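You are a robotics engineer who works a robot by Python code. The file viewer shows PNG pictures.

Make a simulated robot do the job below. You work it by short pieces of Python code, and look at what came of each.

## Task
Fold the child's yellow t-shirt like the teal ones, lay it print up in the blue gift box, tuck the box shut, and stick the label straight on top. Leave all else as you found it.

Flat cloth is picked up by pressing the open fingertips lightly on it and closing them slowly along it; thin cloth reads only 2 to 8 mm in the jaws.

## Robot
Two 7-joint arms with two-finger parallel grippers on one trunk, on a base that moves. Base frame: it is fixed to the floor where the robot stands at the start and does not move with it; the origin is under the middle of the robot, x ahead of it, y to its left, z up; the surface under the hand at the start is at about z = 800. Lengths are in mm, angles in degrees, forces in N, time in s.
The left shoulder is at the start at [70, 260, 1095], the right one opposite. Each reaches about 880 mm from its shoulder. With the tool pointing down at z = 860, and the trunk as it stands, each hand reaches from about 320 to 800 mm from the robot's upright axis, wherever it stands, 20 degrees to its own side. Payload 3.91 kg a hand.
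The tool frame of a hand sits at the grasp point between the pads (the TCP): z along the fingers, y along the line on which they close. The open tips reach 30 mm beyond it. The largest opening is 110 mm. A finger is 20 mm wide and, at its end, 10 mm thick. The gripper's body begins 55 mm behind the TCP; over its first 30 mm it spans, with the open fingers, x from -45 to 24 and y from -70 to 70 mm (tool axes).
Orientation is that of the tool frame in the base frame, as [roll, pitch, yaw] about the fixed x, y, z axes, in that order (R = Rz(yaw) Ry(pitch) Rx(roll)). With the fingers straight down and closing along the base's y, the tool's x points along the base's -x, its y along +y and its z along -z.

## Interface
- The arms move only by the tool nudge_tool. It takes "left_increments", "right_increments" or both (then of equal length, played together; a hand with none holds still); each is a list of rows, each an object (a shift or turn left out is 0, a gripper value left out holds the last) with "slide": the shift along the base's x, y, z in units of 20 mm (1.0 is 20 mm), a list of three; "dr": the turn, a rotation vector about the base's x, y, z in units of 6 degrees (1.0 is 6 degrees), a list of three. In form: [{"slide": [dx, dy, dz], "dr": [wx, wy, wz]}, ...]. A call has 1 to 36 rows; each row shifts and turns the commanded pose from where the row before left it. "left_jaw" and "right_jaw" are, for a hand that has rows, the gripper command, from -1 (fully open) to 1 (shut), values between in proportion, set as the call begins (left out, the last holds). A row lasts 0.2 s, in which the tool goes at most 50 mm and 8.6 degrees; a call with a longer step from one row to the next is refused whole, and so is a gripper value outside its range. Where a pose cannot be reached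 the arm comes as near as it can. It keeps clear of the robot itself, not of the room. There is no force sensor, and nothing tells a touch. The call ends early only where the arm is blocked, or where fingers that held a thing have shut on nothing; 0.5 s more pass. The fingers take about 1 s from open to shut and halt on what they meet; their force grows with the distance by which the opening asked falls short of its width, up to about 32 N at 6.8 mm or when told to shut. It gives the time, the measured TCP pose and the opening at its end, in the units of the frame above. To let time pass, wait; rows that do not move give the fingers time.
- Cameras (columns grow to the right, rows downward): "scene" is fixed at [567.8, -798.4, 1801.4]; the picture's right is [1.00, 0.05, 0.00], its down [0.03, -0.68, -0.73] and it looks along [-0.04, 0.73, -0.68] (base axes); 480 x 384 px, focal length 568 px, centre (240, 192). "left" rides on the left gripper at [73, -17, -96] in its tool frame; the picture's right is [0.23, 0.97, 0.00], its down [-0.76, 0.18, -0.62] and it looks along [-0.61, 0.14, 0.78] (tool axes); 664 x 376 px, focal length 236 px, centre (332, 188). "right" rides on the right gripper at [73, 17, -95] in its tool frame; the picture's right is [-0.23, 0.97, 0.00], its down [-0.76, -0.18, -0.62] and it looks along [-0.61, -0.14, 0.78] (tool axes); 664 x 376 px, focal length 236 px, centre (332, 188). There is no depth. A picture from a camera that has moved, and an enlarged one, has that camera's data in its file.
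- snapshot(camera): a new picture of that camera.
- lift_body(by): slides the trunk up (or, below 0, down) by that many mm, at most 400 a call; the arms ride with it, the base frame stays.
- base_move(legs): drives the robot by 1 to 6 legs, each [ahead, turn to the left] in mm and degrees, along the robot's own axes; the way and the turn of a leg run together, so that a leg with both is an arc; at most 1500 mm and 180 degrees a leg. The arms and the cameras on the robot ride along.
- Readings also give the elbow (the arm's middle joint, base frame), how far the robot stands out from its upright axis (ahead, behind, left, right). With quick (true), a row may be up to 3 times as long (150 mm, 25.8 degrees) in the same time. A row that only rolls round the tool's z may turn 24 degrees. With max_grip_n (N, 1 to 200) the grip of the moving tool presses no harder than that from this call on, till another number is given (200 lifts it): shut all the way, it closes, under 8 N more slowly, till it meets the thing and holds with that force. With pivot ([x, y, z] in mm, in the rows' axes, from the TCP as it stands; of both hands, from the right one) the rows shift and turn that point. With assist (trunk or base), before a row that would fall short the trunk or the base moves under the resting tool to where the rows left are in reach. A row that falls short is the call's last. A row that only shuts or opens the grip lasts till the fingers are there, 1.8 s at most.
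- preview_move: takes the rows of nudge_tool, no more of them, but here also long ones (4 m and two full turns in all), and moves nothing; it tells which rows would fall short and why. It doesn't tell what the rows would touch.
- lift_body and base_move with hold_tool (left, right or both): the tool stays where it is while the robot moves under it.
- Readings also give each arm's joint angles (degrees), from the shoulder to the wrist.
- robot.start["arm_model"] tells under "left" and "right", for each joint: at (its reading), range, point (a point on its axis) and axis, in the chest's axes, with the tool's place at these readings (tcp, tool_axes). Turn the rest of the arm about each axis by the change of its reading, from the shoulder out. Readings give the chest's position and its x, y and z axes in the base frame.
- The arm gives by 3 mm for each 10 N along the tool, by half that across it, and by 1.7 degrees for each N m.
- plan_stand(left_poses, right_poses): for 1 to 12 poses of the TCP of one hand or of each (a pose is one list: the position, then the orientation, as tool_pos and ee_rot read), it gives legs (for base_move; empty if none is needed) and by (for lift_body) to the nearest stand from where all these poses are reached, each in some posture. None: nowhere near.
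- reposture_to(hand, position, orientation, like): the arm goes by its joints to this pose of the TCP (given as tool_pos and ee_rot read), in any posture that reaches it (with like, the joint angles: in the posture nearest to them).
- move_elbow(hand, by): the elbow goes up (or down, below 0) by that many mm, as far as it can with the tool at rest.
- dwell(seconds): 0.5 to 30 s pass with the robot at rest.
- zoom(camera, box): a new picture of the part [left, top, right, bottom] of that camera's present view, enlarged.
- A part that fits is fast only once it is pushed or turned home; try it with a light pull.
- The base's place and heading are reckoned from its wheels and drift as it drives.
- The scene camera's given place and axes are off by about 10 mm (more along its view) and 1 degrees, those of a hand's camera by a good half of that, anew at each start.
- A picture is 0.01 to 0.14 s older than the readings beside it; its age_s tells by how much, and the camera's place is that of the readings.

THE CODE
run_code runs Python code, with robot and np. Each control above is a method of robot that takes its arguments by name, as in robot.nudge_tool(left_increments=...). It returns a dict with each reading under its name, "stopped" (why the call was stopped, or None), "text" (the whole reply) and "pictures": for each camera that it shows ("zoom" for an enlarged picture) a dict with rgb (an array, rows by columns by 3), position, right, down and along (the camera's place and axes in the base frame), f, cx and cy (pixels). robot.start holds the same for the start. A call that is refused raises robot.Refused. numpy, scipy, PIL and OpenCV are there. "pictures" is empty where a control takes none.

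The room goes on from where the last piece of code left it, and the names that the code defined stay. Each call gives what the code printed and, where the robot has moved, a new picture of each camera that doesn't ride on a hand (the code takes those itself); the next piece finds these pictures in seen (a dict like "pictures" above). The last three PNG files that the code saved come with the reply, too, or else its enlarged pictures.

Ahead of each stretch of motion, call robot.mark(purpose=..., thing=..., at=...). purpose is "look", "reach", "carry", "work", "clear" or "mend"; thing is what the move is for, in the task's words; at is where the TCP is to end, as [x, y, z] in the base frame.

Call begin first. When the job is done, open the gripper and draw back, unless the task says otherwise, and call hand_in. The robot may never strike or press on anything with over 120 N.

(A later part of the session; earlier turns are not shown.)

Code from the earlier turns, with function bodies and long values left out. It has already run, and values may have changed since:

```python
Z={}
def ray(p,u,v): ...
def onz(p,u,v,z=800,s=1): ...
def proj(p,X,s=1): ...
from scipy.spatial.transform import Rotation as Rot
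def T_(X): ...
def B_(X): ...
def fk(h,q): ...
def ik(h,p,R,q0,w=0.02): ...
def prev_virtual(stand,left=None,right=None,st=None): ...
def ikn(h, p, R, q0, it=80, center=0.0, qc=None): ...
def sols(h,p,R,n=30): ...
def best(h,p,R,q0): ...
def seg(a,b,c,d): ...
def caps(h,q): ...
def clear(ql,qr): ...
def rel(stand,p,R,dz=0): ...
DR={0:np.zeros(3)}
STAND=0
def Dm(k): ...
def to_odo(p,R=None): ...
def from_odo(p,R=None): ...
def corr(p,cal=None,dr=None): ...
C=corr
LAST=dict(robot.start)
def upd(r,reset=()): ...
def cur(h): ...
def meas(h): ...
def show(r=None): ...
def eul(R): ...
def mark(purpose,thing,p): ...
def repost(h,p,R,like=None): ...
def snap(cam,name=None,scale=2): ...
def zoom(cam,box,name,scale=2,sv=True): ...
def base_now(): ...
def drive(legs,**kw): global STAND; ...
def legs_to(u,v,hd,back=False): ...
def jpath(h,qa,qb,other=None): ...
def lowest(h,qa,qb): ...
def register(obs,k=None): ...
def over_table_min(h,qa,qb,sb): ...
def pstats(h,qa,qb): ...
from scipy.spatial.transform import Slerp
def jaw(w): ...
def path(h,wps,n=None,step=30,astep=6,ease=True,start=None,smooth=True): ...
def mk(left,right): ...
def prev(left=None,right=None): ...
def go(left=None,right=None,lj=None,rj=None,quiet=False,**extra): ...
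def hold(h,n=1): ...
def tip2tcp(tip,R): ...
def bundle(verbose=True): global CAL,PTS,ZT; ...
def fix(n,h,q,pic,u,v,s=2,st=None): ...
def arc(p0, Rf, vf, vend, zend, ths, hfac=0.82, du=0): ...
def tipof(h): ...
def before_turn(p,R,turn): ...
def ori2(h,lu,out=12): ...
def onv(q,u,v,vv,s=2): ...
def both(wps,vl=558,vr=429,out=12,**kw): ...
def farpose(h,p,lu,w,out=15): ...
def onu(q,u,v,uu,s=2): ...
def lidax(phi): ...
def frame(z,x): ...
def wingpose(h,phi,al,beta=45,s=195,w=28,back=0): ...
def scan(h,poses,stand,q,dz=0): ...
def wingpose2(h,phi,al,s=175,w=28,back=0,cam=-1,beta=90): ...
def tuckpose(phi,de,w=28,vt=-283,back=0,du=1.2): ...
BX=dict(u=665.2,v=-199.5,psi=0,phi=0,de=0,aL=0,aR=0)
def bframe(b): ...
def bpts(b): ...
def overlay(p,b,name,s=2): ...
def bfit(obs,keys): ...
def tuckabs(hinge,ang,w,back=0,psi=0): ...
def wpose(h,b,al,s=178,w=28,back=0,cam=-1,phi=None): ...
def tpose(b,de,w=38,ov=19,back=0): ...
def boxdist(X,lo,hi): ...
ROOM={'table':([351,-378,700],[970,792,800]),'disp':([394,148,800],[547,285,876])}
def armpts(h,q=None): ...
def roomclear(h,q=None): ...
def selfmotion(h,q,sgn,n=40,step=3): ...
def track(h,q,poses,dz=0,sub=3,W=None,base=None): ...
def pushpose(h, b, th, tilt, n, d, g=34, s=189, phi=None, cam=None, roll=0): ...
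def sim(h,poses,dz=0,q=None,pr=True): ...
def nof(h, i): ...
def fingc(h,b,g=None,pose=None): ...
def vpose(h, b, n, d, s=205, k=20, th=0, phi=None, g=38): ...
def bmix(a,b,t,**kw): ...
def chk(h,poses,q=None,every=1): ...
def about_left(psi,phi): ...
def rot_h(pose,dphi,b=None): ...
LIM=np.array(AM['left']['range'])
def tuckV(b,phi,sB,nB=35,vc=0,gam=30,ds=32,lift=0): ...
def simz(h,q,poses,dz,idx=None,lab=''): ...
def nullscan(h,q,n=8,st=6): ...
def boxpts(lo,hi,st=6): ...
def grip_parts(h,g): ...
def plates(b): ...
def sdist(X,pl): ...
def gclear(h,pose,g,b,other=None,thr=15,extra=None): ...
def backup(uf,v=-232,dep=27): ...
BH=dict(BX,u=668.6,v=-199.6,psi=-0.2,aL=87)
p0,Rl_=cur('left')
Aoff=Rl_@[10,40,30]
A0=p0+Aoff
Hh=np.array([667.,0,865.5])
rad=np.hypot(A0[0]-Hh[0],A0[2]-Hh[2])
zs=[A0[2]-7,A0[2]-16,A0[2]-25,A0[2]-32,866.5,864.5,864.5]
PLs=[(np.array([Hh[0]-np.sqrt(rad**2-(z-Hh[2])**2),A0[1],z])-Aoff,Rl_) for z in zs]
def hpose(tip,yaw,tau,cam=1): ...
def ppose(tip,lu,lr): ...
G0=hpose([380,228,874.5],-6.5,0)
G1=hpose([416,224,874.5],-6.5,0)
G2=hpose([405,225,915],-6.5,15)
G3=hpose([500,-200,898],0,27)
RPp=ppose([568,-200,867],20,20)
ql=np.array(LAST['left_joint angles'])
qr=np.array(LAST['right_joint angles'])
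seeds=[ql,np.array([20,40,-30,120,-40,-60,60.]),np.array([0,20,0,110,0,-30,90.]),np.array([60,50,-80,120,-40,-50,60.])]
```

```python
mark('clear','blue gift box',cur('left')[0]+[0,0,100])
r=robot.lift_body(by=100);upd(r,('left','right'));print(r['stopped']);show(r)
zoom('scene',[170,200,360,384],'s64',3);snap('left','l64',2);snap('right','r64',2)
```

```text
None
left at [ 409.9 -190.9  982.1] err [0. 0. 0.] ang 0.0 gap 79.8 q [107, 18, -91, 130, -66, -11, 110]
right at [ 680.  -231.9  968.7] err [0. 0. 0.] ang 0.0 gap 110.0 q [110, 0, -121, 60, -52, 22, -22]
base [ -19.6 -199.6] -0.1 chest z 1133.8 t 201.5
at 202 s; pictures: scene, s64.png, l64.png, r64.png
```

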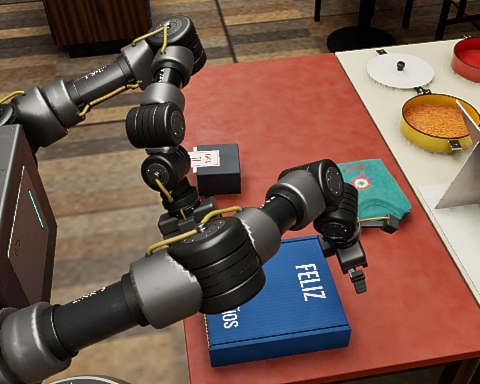

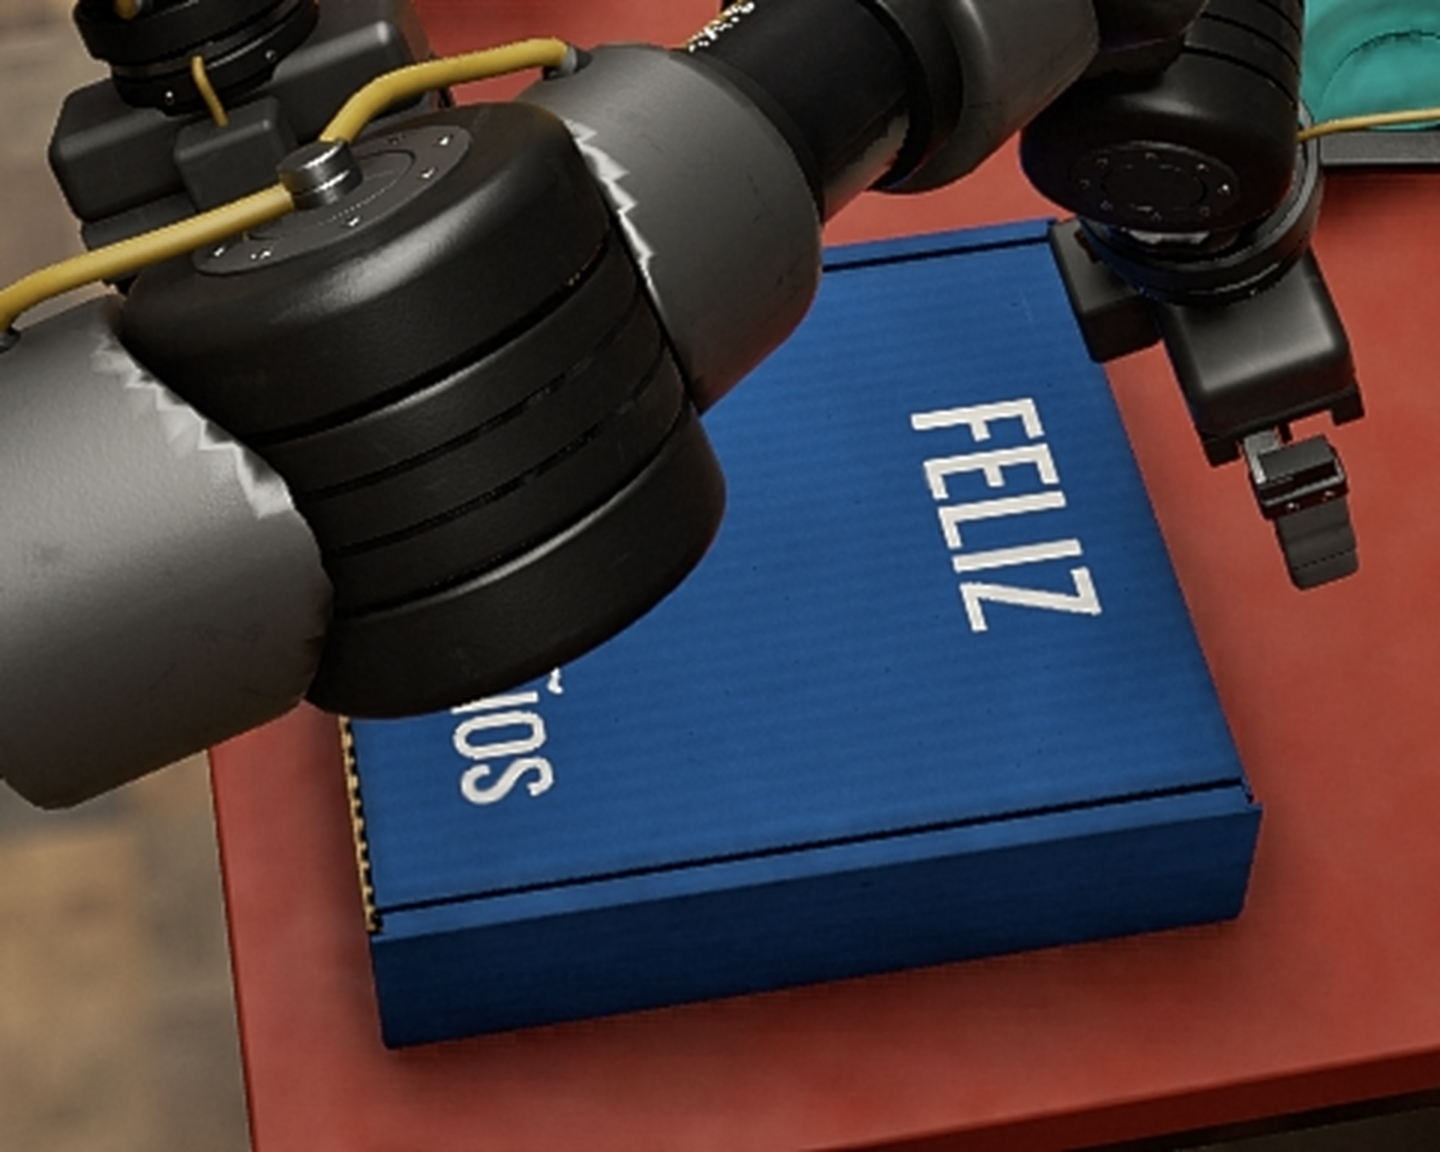

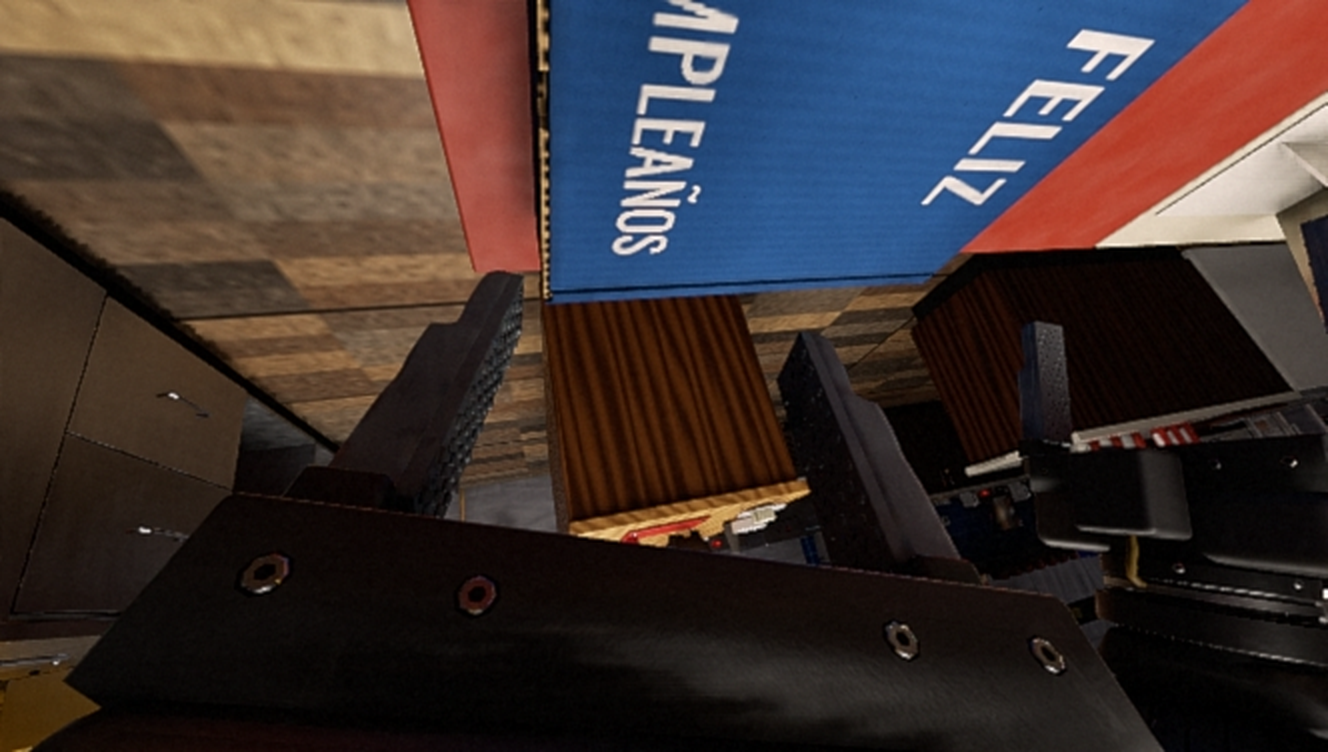

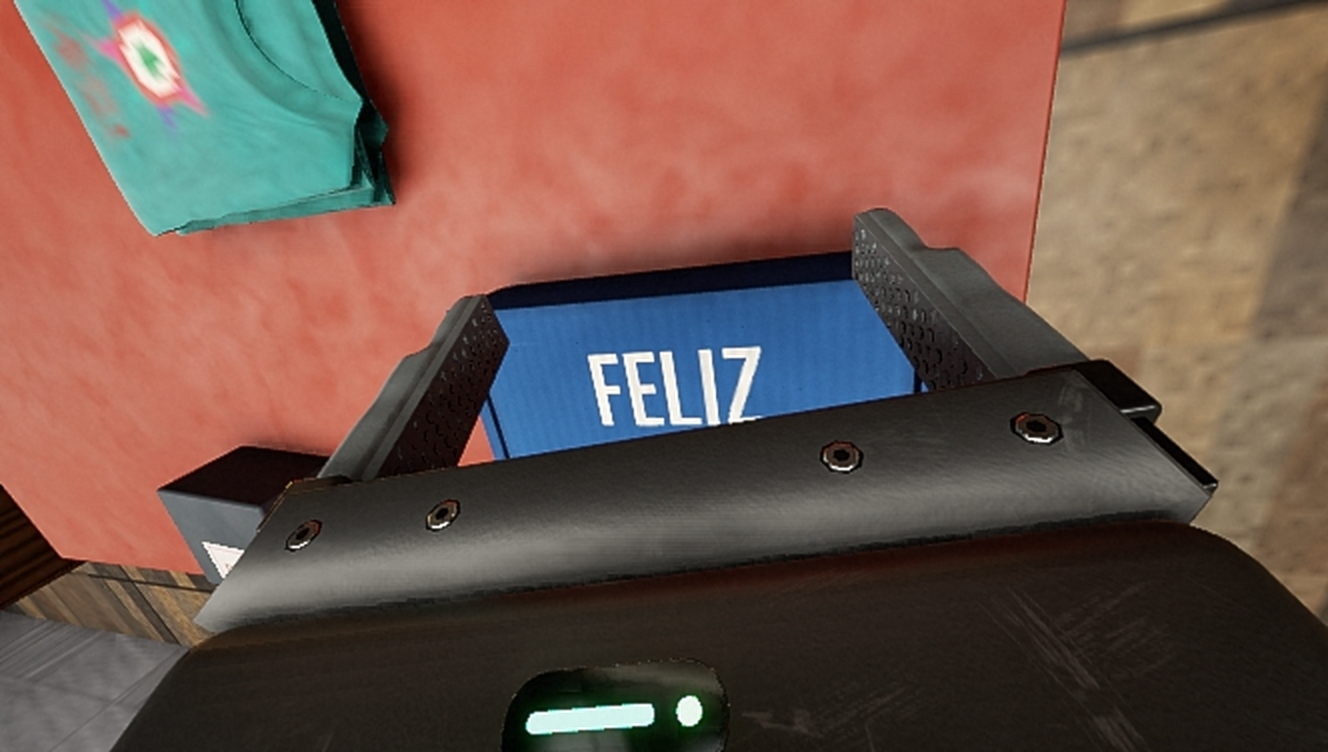

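```python
def simb(h,q,poses,base,idx=None,lab=''):
    qs=track(h,q,poses,base=np.array(base,float));Rs=Rot.from_euler('z',base[2],degrees=True).as_matrix();cz=LAST['chest position'][2];o=np.array([base[0],base[1],cz])
    RM=dict(ROOM,box=([392,-324,800],[669,-75,868]))
    for i in (idx if idx is not None else range(len(qs))):
        qq=qs[i];ap=[(Rs@a+o,Rs@c+o,r_) for a,c,r_ in caps(h,qq)]
        cl={n:min(int(boxdist(a+(c-a)*np.linspace(0,1,12)[:,None],lo,hi).min()-r_) for a,c,r_ in ap[:4]) for n,(lo,hi) in RM.items()}
        e=np.linalg.norm(fk(h,qq)[0]-rel(base,poses[i][0],poses[i][1],cz-1094.6)[0])
        print(lab,h[0],i,np.round(poses[i][0]).astype(int).tolist(),np.round(qq).astype(int).tolist(),'mar %d'%np.minimum(qq-LIM[:,0],LIM[:,1]-qq).min(),'e%.0f'%e,'el',np.round(Rs@fk(h,qq)[2][3]+o).astype(int).tolist(),cl)
    return qs
base=(-190,-200,0);st_=(cur('left')[0]+[-170,0,0],cur('left')[1])
G0=hpose([365,230,874.5],-6.5,0)
sl=Slerp([0,1],Rot.from_matrix([st_[1],G0[1]]));print(np.degrees(Rot.from_matrix(G0[1]@st_[1].T).magnitude()))
for mid in ([290,30,960],[310,60,930]):
    ps=path('left',[(np.array(mid,float),sl(.55).as_matrix()),(G0[0]+[-10,-25,8],sl(.95).as_matrix()),G0],start=st_,step=35,astep=7);n1=len(ps)
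    ps+=[G1,G2]+path('left',[hpose([440,100,950],-5,20),hpose([490,-180,935],0,27),G3],start=G2,step=35)
    qs=simb('left',LAST['left_joint angles'],ps,base,[3,6,9,n1-1,n1,n1+1,n1+5,n1+9,len(ps)-1])
```

```text
74.42381940638701
 l 3 [267, -76, 975] [108, 30, -98, 145, -74, -33, 110] mar -1 e0 el [209, 221, 1234] {'table': 208, 'disp': 251, 'box': 180}
 l 6 [290, 29, 960] [93, 49, -95, 150, -75, -60, 88] mar -5 e0 el [150, 327, 1145] {'table': 179, 'disp': 175, 'box': 188}
 l 9 [308, 130, 920] [-2, 57, -15, 137, -4, -46, -27] mar 6 e0 el [-97, 373, 921] {'table': 127, 'disp': 115, 'box': 223}
 l 13 [335, 233, 874] [-14, 49, -6, 116, 12, -12, -46] mar 27 e0 el [-150, 345, 886] {'table': 63, 'disp': 78, 'box': 290}
 l 14 [386, 227, 874] [-3, 47, -10, 109, 8, -13, -46] mar 34 e0 el [-102, 332, 870] {'table': 32, 'disp': 27, 'box': 269}
 l 15 [376, 228, 923] [2, 61, -9, 120, -11, -32, -23] mar 23 e0 el [-81, 390, 951] {'table': 97, 'disp': 56, 'box': 279}
 l 19 [406, 127, 958] [28, 51, -23, 125, -33, -55, -9] mar 18 e0 el [23, 345, 929] {'table': 131, 'disp': 69, 'box': 192}
 l 23 [433, -21, 959] [44, 27, -34, 120, -53, -79, 4] mar 24 e0 el [138, 213, 902] {'table': 136, 'disp': 150, 'box': 83}
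 l 30 [473, -200, 912] [65, 9, -71, 92, -39, -83, 20] mar 31 e0 el [226, 87, 981] {'table': 93, 'disp': 142, 'box': 25}
 l 3 [278, -82, 963] [104, 32, -97, 140, -70, -31, 102] mar 3 e0 el [209, 231, 1214] {'table': 193, 'disp': 242, 'box': 163}
 l 6 [304, 22, 940] [89, 53, -93, 143, -61, -52, 71] mar 1 e0 el [133, 343, 1129] {'table': 156, 'disp': 157, 'box': 165}
 l 9 [316, 126, 910] [35, 73, -69, 136, 21, -46, -22] mar 8 e0 el [-31, 413, 1026] {'table': 115, 'disp': 103, 'box': 214}
 l 13 [335, 233, 874] [20, 72, -70, 115, 51, -16, -36] mar 29 e0 el [-60, 411, 1002] {'table': 63, 'disp': 78, 'box': 290}
 l 14 [386, 227, 874] [27, 67, -68, 108, 43, -17, -32] mar 36 e0 el [-32, 398, 985] {'table': 32, 'disp': 27, 'box': 269}
 l 15 [376, 228, 923] [38, 78, -65, 120, 14, -33, -16] mar 23 e0 el [-46, 425, 1059] {'table': 97, 'disp': 56, 'box': 279}
 l 19 [406, 127, 958] [52, 64, -63, 126, -12, -54, -3] mar 18 e0 el [38, 389, 1030] {'table': 131, 'disp': 69, 'box': 192}
 l 23 [433, -21, 959] [62, 33, -57, 119, -73, -75, 43] mar 11 e0 el [182, 242, 994] {'table': 136, 'disp': 150, 'box': 83}
 l 30 [473, -200, 912] [74, 5, -79, 88, -67, -77, 55] mar 17 e0 el [246, 65, 1035] {'table': 93, 'disp': 167, 'box': 25}
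at 202 s; pictures: none, as the robot has not moved
```

```python
mark('reach','label',G0[0])
r=drive([[-178,0]]);print(r['stopped']);show(r)
zoom('scene',[60,100,400,384],'s65',3);snap('left','l65',2);snap('right','r65',2)
```

```text
None
left at [ 237.8 -191.3  980.7] err [0. 0. 0.] ang 0.0 gap 79.8 q [107, 18, -91, 131, -66, -11, 110]
right at [ 508.4 -233.   967.1] err [0. 0. 0.] ang 0.0 gap 110.0 q [110, 0, -121, 60, -52, 22, -22]
base [-190.9 -204.2] -0.4 chest z 1133.7 t 203.2
at 203 s; pictures: scene, s65.png, l65.png, r65.png
```

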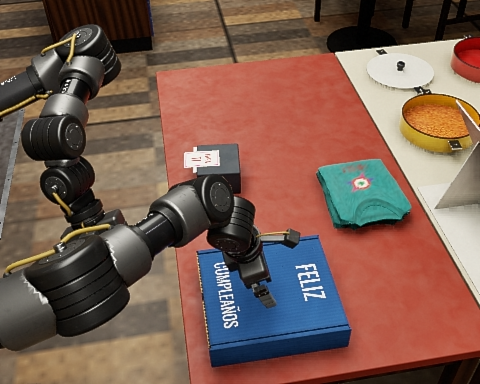

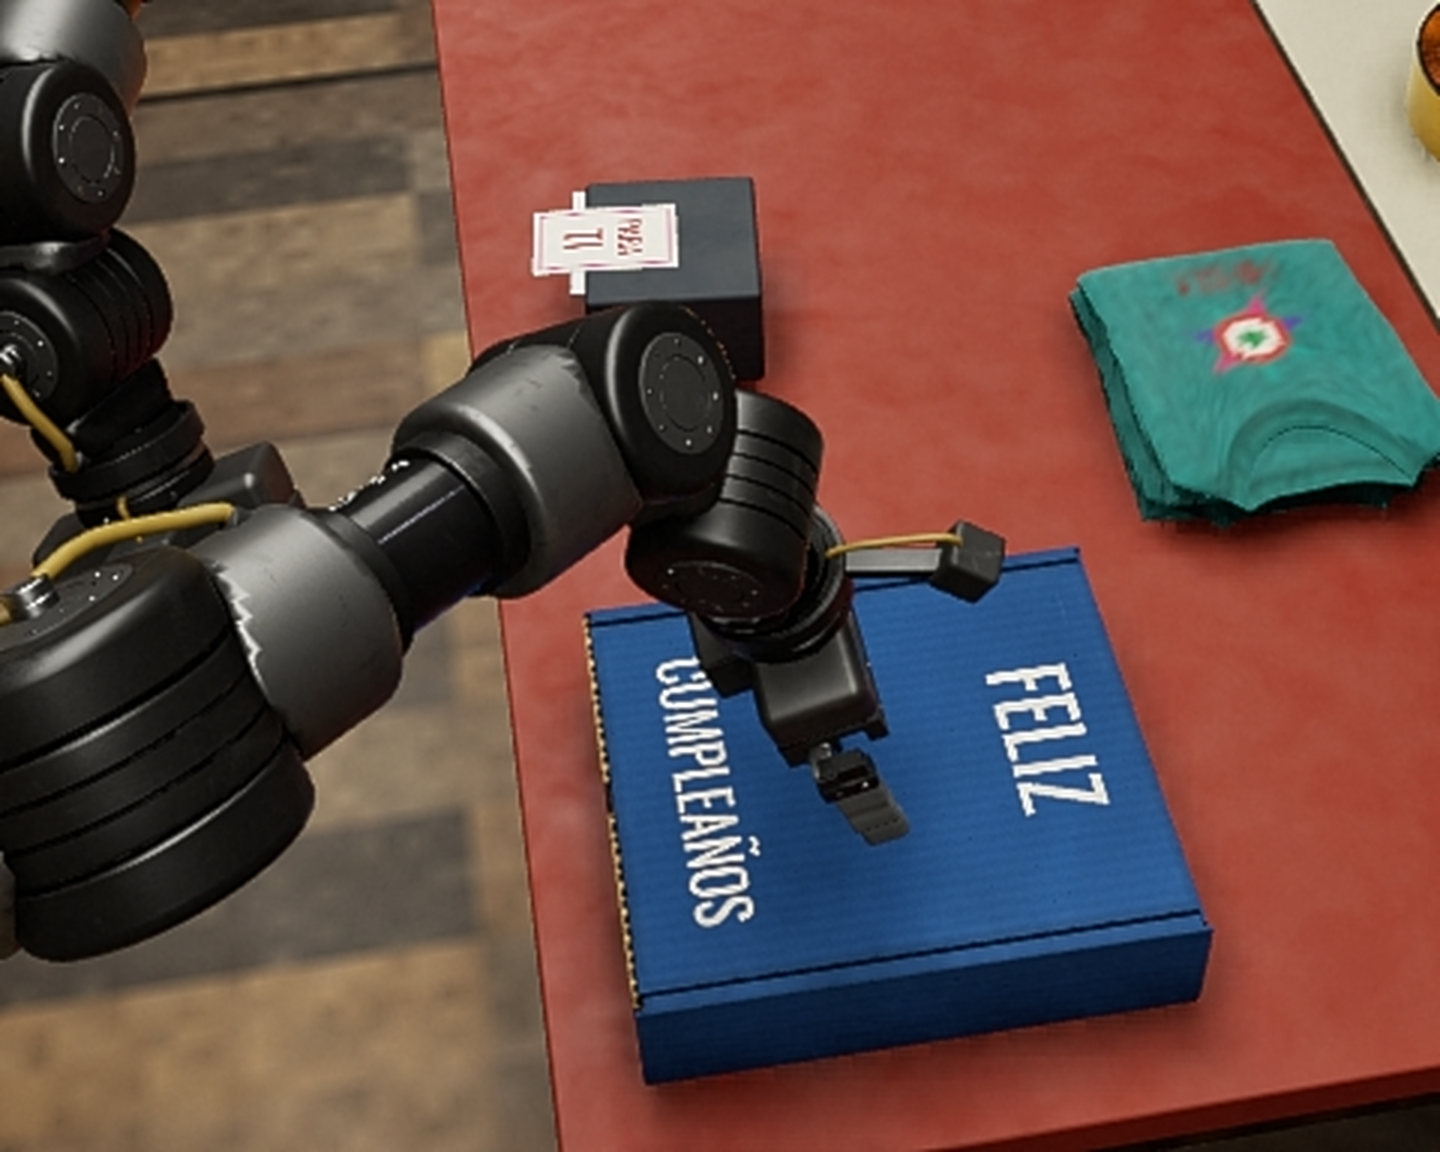

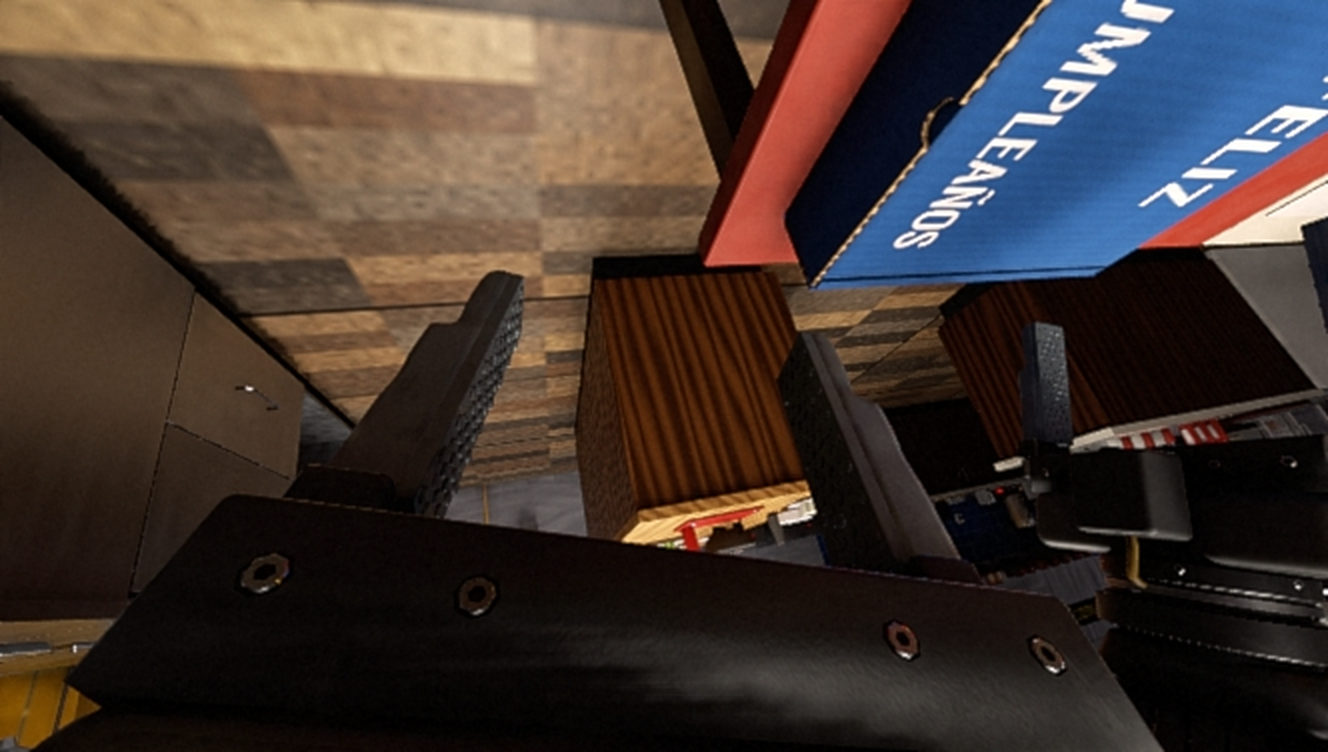

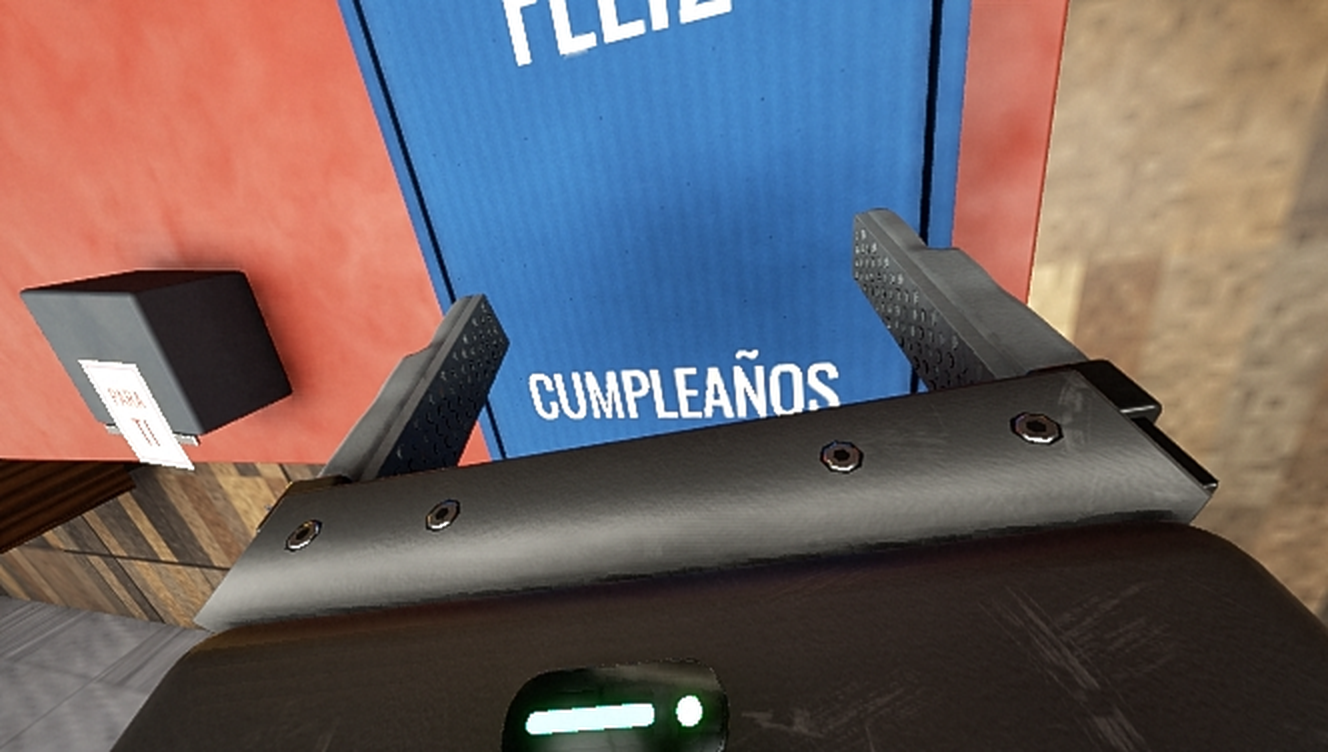

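```python
a=zoom('scene',[190,225,360,372],'s66',3,sv=True);b_=zoom('scene',[175,135,250,200],'s67',3)
s_=Z['s65']
BX.update(phi=90,de=90,aL=90,aR=100)
bfit([('ftL',s_,584,612,3),('btL',s_,1079,547,3),('btR',s_,1213,930,3),('ftR',s_,635,1015,3),('fbR',s_,645,1083,3),('bbR',s_,1200,998,3)],['u','v','psi'])
for px in ((584,612),(1079,547),(1213,930),(635,1015),(986,673),(1026,815)): print(np.round(T_(onz(C(s_),px[0],px[1],865.5,3)),1))
```

```text
{'u': 669.5, 'v': -201.9, 'psi': -0.5, 'phi': 90.0, 'de': 90.0, 'aL': 90.0, 'aR': 100.0} res [ 0.4 -0.2 -0.3 -0.  -1.  -1.   1.3 -0.9  0.3  0.9 -0.8  1.5]
[396.8 -76.  865.5]
[670.9 -78.4 865.5]
[ 669.  -326.9  865.5]
[ 393.6 -323.8  865.5]
[ 599.8 -155.9  865.5]
[ 598.3 -247.1  865.5]
at 203 s; pictures: s66.png, s67.png
```

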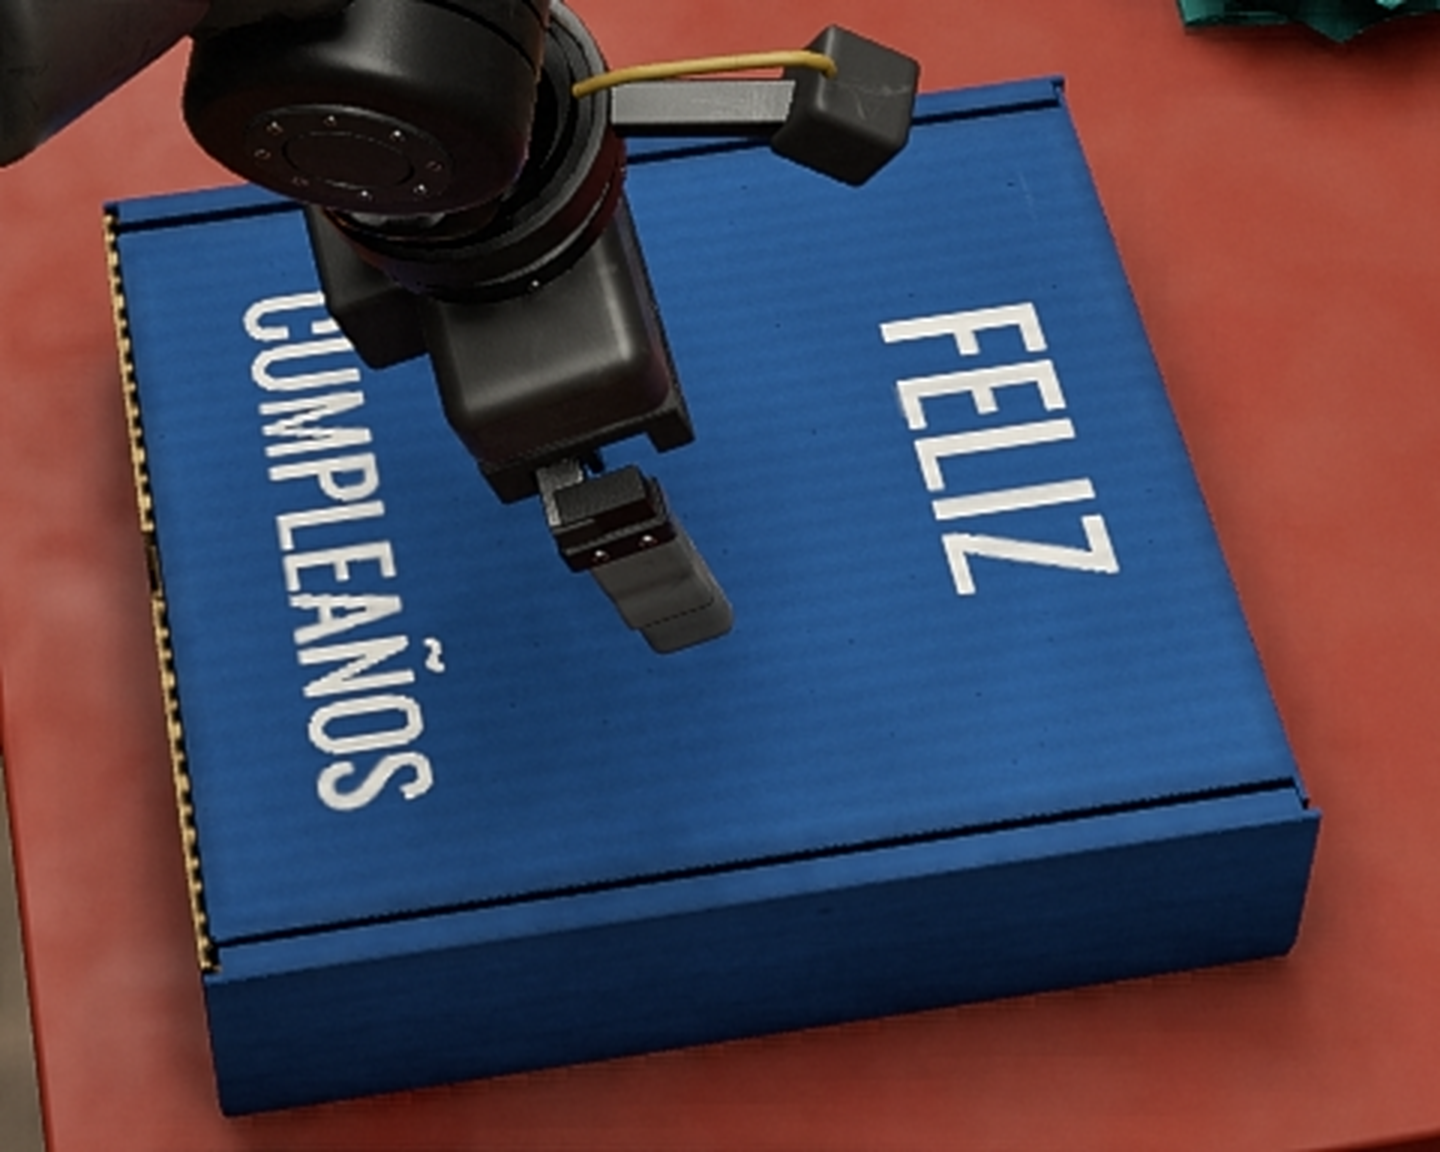

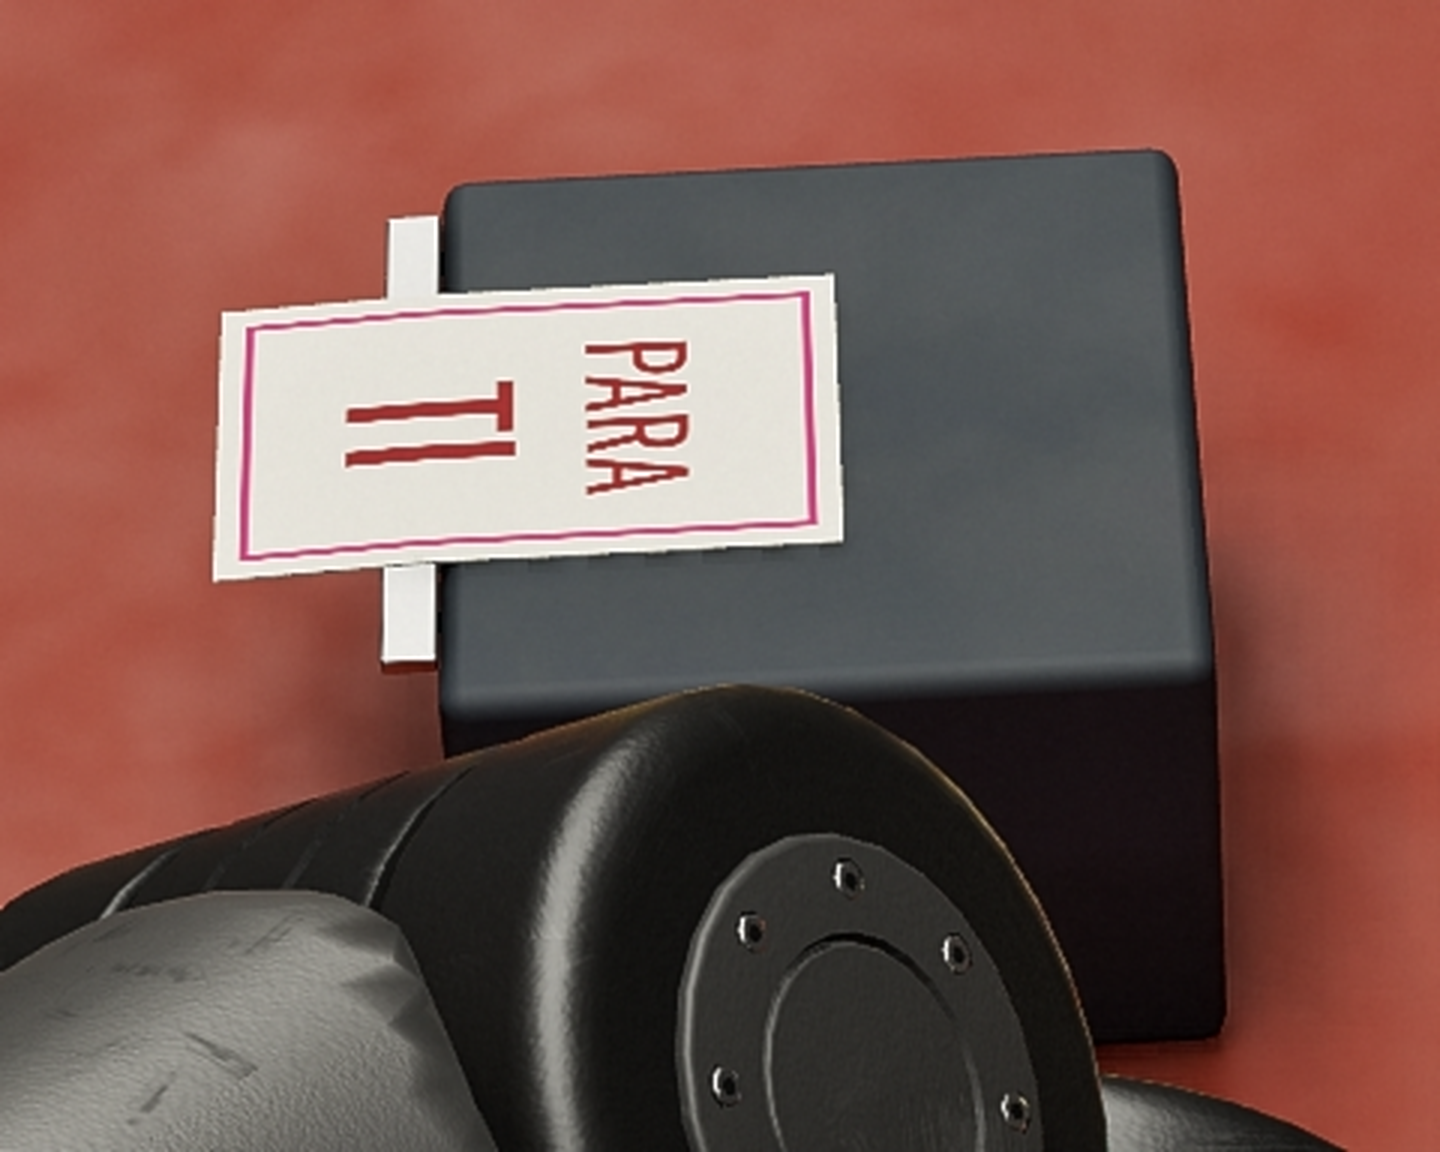

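```python
a=Z['s66'];b_=Z['s67']
F=lambda p,x,y,z,s=3: T_(onz(C(p),x,y,z,s))
K={n:F(a,*px,865.5) for n,px in dict(ftL=(104,204),btL=(1062,76),btR=(1321,811),ftR=(203,978),F=(880,324),Zb=(958,595),Zt=(1119,573),til=(444,655)).items()}
print({k:np.round(v[:2],1).tolist() for k,v in K.items()})
LB={n:F(b_,*px,874.5) for n,px in dict(nL=(223,313),nR=(213,581),fR=(843,541),fL=(833,274),pL=(389,219),pR=(382,659)).items()}
print({k:np.round(v[:2],1).tolist() for k,v in LB.items()})
rc,lc=Z['r65'],Z['l65']
wl=lambda u:K['ftL'][1]+(K['btL'][1]-K['ftL'][1])*(u-K['ftL'][0])/274
wr=lambda u:K['ftR'][1]+(K['btR'][1]-K['ftR'][1])*(u-K['ftR'][0])/274
register([('pt',rc,518,66,2,K['F']),('line',rc,340,0,2,1,wl(610),865.5),('line',rc,480,425,2,1,wl(440),865.5),('line',rc,972,0,2,1,wr(590),865.5),('line',rc,955,240,2,1,wr(490),865.5),
('pt',lc,810,288,2,K['ftR']),('pt',lc,1139,205,2,K['Zb']),('pt',rc,193,470,2,LB['nR']),('pt',rc,135,364,2,LB['fR'])])
print(DR[STAND-1],base_now(),cur('left')[0],cur('right')[0])
```

```text
{'ftL': [396.6, -76.4], 'btL': [671.3, -78.0], 'btR': [669.7, -325.2], 'ftR': [393.6, -322.9], 'F': [599.2, -156.9], 'Zb': [598.1, -247.1], 'Zt': [640.4, -247.8], 'til': [465.4, -241.9]}
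{'nL': [402.1, 256.0], 'nR': [395.1, 196.2], 'fR': [484.5, 188.2], 'fL': [491.3, 248.1], 'pL': [428.4, 273.3], 'pR': [417.1, 175.0]}
drift [-15.33, -4.12, 0.95] res [ 1.4  1.3  0.1  1.1 -0.4 -1.8 -0.7 -1.7  0.2 -2.  -0.8  2.2 -0.1  1.3]
[-13.2   2.1   0.5] [-192.7 -211.1    0. ] [ 235.8 -194.9  980.7] [ 506.8 -234.5  967.1]
at 203 s; pictures: none, as the robot has not moved
```

```python
LY=-6.6;le=np.array([np.cos(np.radians(LY)),np.sin(np.radians(LY)),0]);LN=np.array([398.5,228.2,873.])
G0=hpose(LN-le*28,LY,0)
st_=cur('left');sl=Slerp([0,1],Rot.from_matrix([st_[1],G0[1]]))
PLs=path('left',[(np.array([335,-60,975.]),sl(.3).as_matrix()),(np.array([345,80,935.]),sl(.68).as_matrix()),(G0[0]+[-6,-35,10],sl(.96).as_matrix()),G0],step=38,astep=7)
RS=ppose([598,-245,925],28,20)
PR=path('right',[RS],n=8);PR+=[PR[-1]]*(len(PLs)-len(PR))
bC=dict(BX)
for i,p in enumerate(PLs):
    c=gclear('left',p,30,bC,thr=30)
    if c: print(i,np.round(p[0]),c)
qs=simb('left',LAST['left_joint angles'],PLs,base_now(),range(1,len(PLs),2));simb('right',LAST['right_joint angles'],PR,base_now(),[7]);print(len(PLs));prev(PLs,PR)
```

```text
10 [338. 151. 903.] ['f-/disp 29']
11 [335. 182. 890.] ['f-/disp 29']
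12 [336. 210. 880.] ['f-/disp 28']
13 [341. 235. 873.] ['f+/disp 25', 'f-/disp 22']
 l 1 [282, -152, 980] [106, 25, -93, 129, -66, -16, 100] mar 14 e0 el [220, 182, 1228] {'table': 207, 'disp': 296, 'box': 168}
 l 3 [323, -96, 977] [104, 34, -95, 129, -65, -24, 89] mar 14 e0 el [200, 233, 1209] {'table': 190, 'disp': 238, 'box': 144}
 l 5 [339, -28, 970] [99, 45, -96, 134, -62, -39, 77] mar 10 e0 el [165, 292, 1179] {'table': 174, 'disp': 182, 'box': 141}
 l 7 [344, 47, 947] [79, 62, -89, 136, -32, -54, 34] mar 8 e0 el [77, 369, 1095] {'table': 141, 'disp': 122, 'box': 157}
 l 9 [342, 119, 919] [48, 71, -82, 131, 26, -45, -23] mar 12 e0 el [-9, 397, 1036] {'table': 106, 'disp': 83, 'box': 196}
 l 11 [335, 182, 890] [36, 73, -84, 122, 48, -27, -35] mar 21 e0 el [-38, 401, 1022] {'table': 78, 'disp': 79, 'box': 246}
 l 13 [341, 235, 873] [33, 73, -85, 112, 54, -16, -31] mar 29 e0 el [-46, 402, 1019] {'table': 58, 'disp': 72, 'box': 290}
 r 7 [585, -255, 950] [103, 1, -123, 48, -38, 20, -32] mar 24 e0 el [251, -454, 1201] {'table': 157, 'disp': 397, 'box': 89}
14
preview: every row is in reach
at 203 s; pictures: scene
```

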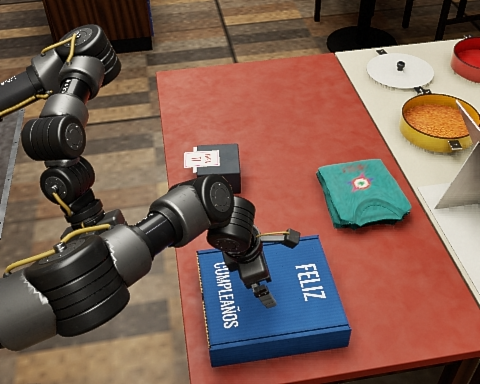

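```python
mark('reach','label',hpose(LN+le*18,LY,0)[0])
r=go(PLs,PR,24,0)
zoom('scene',[140,125,250,210],'s68',3);snap('left','l68',2);zoom('left',[230,60,430,230],'l68z',2)
```

```text
left at [337.9 235.1 874.5] err [-3.   0.3  1.5] ang 0.3 gap 24.5 q [30, 73, -81, 112, 53, -15, -32]
right at [ 582.5 -256.   951.8] err [-2.2 -0.7  1.9] ang 0.3 gap 0.0 q [103, 3, -122, 50, -38, 19, -32]
base [-192.6 -211.2] 0.1 chest z 1133.3 t 206.7
at 207 s; pictures: scene, s68.png, l68.png, l68z.png
```

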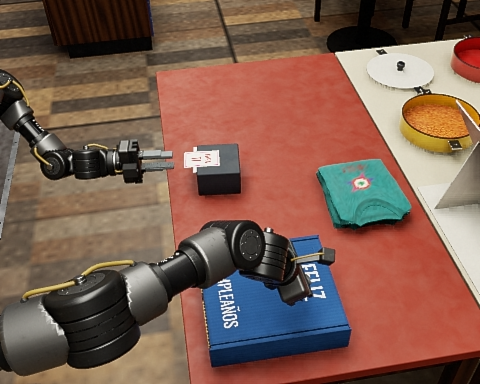

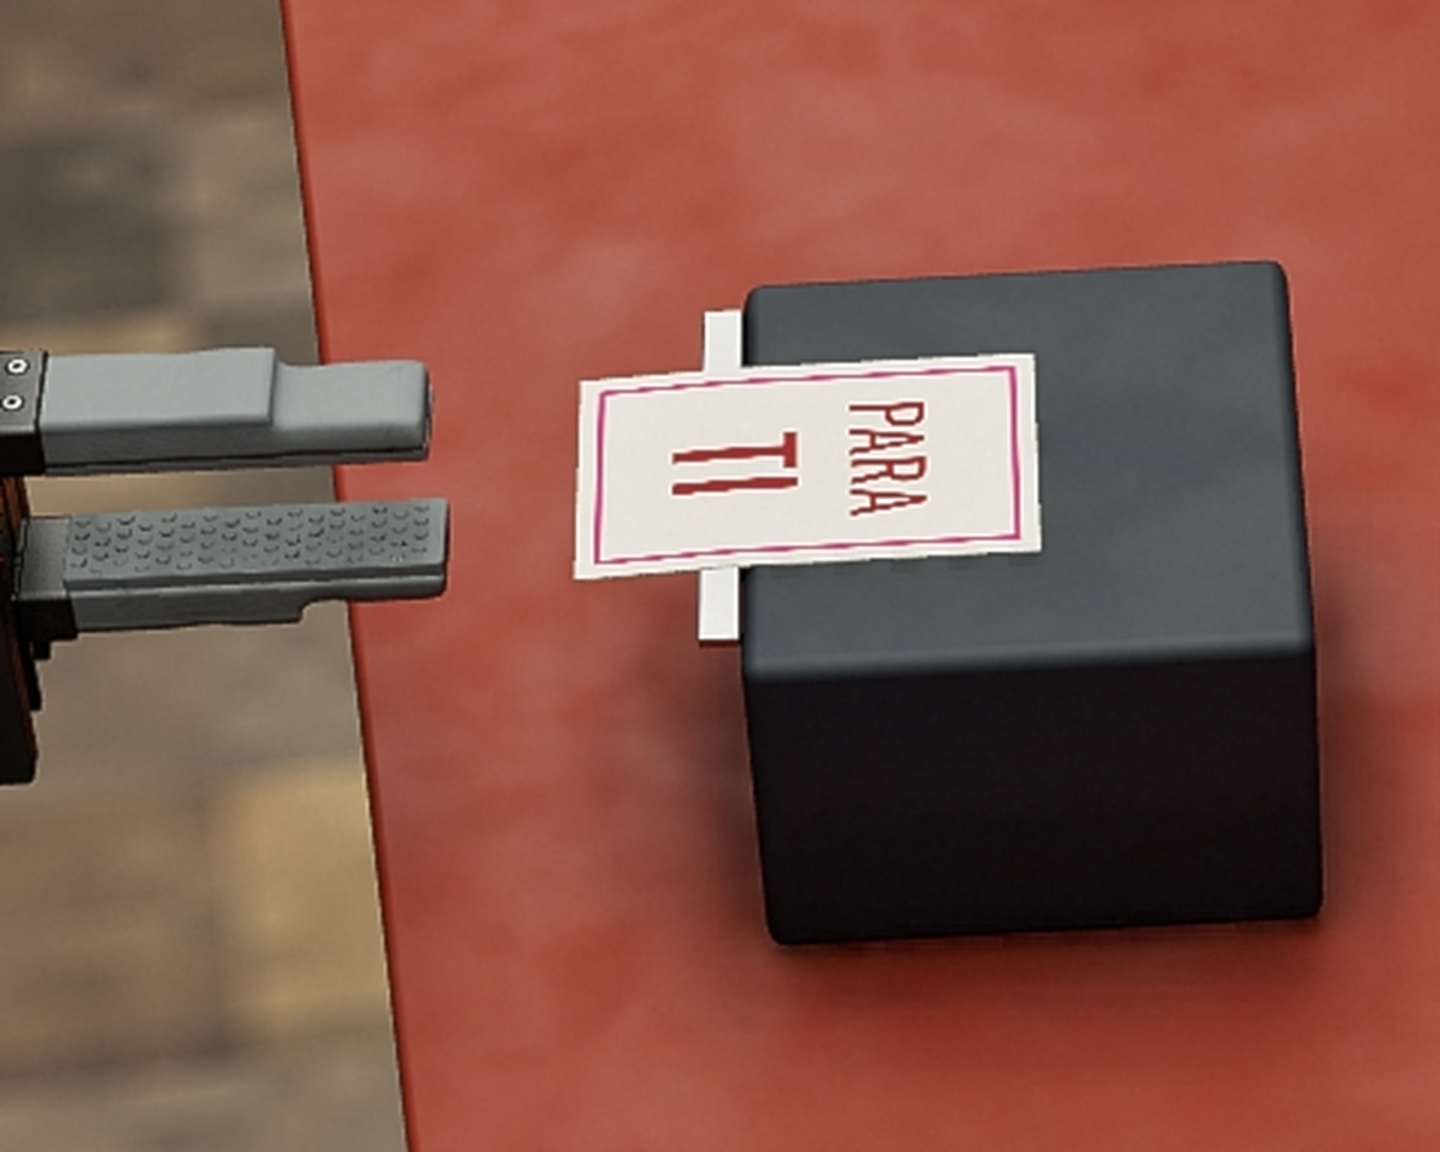

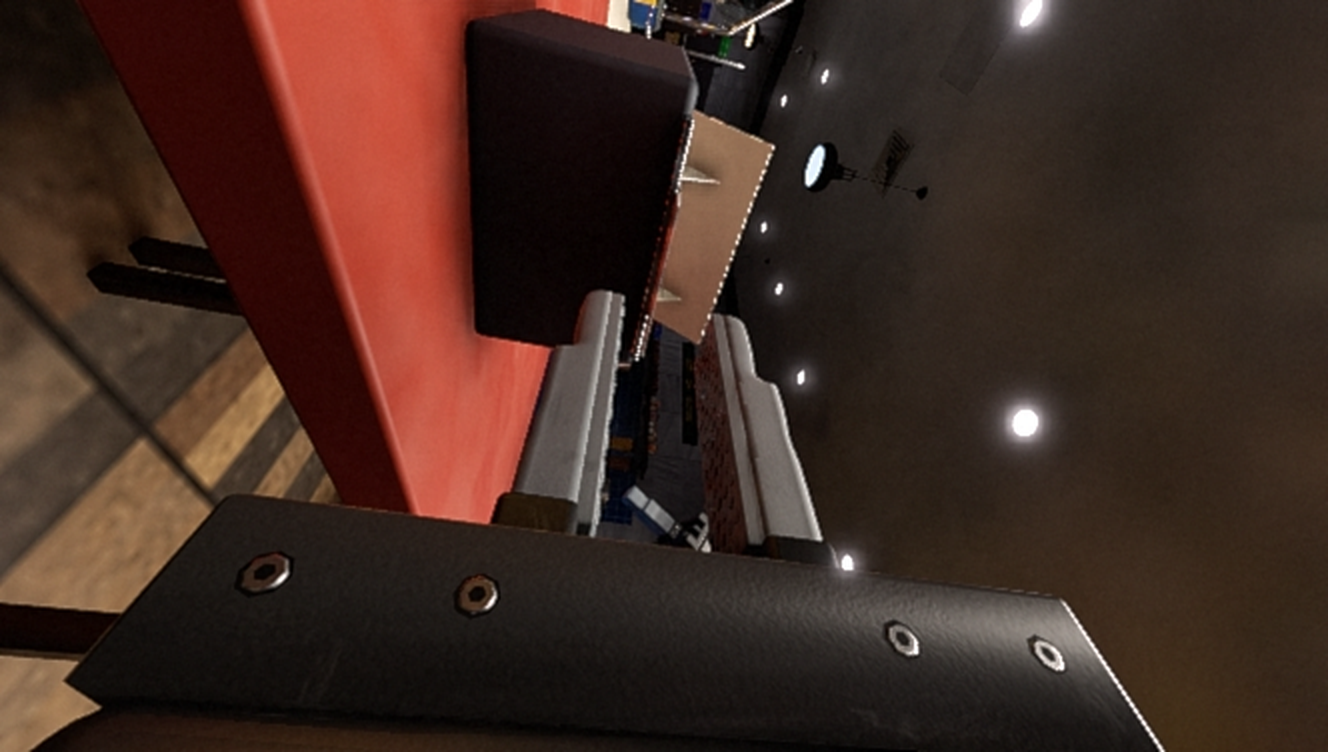

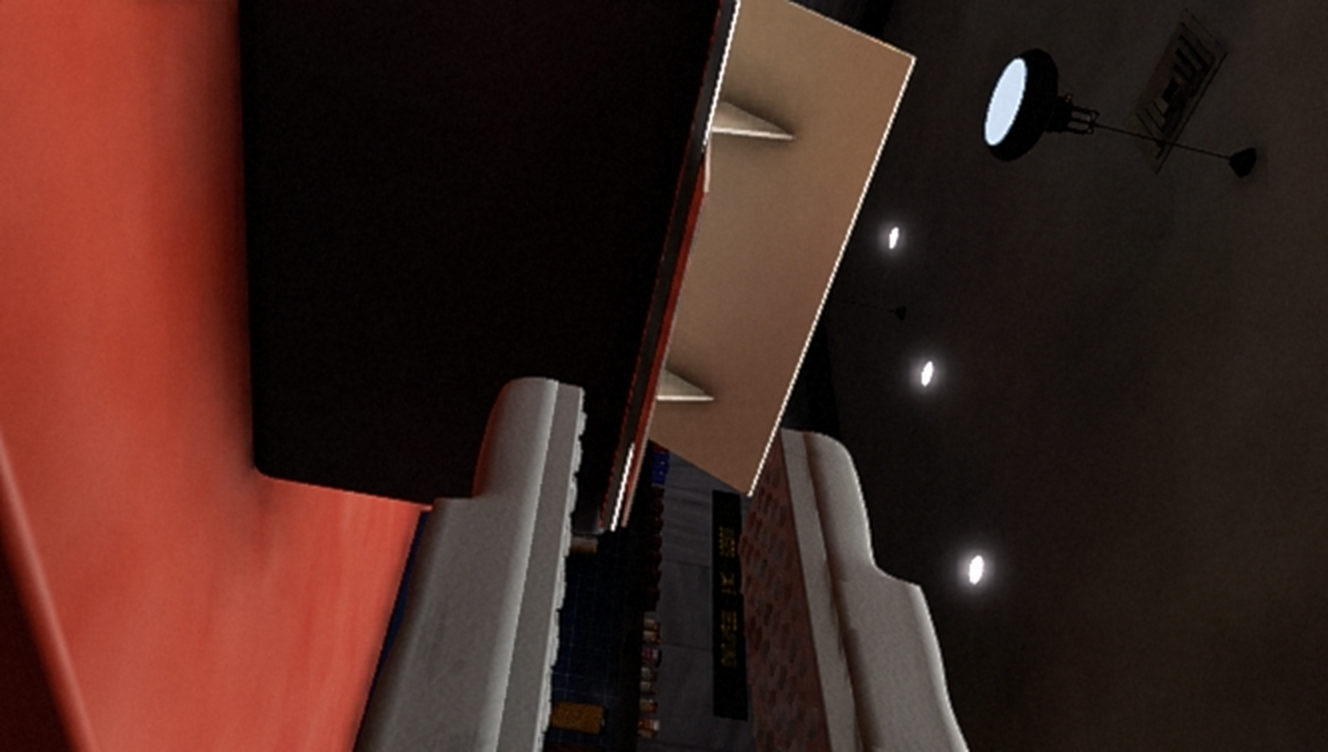

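```python
upd(r,('left','right'))
a,l_=Z['s68'],Z['l68z']
def tri2(obs):
    A=np.zeros((3,3));b=np.zeros(3);L=[]
    for p,x,y,s in obs:
        o,d=ray(C(p),x/s,y/s);d=d/np.linalg.norm(d);M=np.eye(3)-np.outer(d,d);A+=M;b+=M@o;L.append((o,M))
    X=np.linalg.solve(A,b);return T_(X),[round(float(np.linalg.norm(M@(X-o))),1) for o,M in L]
for n,s_,l2 in (('nL',(581,381),(707,190)),('nR',(574,579),(625,526)),('pR',(699,640),(613,530))):
    print(n,tri2([(a,*s_,3),(l_,*l2,2)]))
p,Rl_=meas('left');g=LAST['left_finger_gap']
for sx in (1,-1):
    for sy in (1,-1):
        X=p+Rl_@[sx*10,sy*g/2,30];print(sx,sy,np.round(X,1),np.round(proj(C(a),B_(X),3)),np.round(proj(C(l_),B_(X),2)))
```

```text
nL (array([401.8, 254.8, 875.1]), [0.5, 0.5])
nR (array([394.7, 194.5, 875.4]), [0.6, 0.6])
pR (array([416.6, 171.9, 875.9]), [0.5, 0.5])
1 1 [368.9 241.5 886.8] [414. 400.] [773. 421.]
1 -1 [368.9 241.5 862.3] [427. 495.] [587. 383.]
-1 1 [366.5 221.6 886.8] [410. 465.] [732. 539.]
-1 -1 [366.6 221.7 862.3] [423. 561.] [562. 508.]
at 207 s; pictures: none, as the robot has not moved
```

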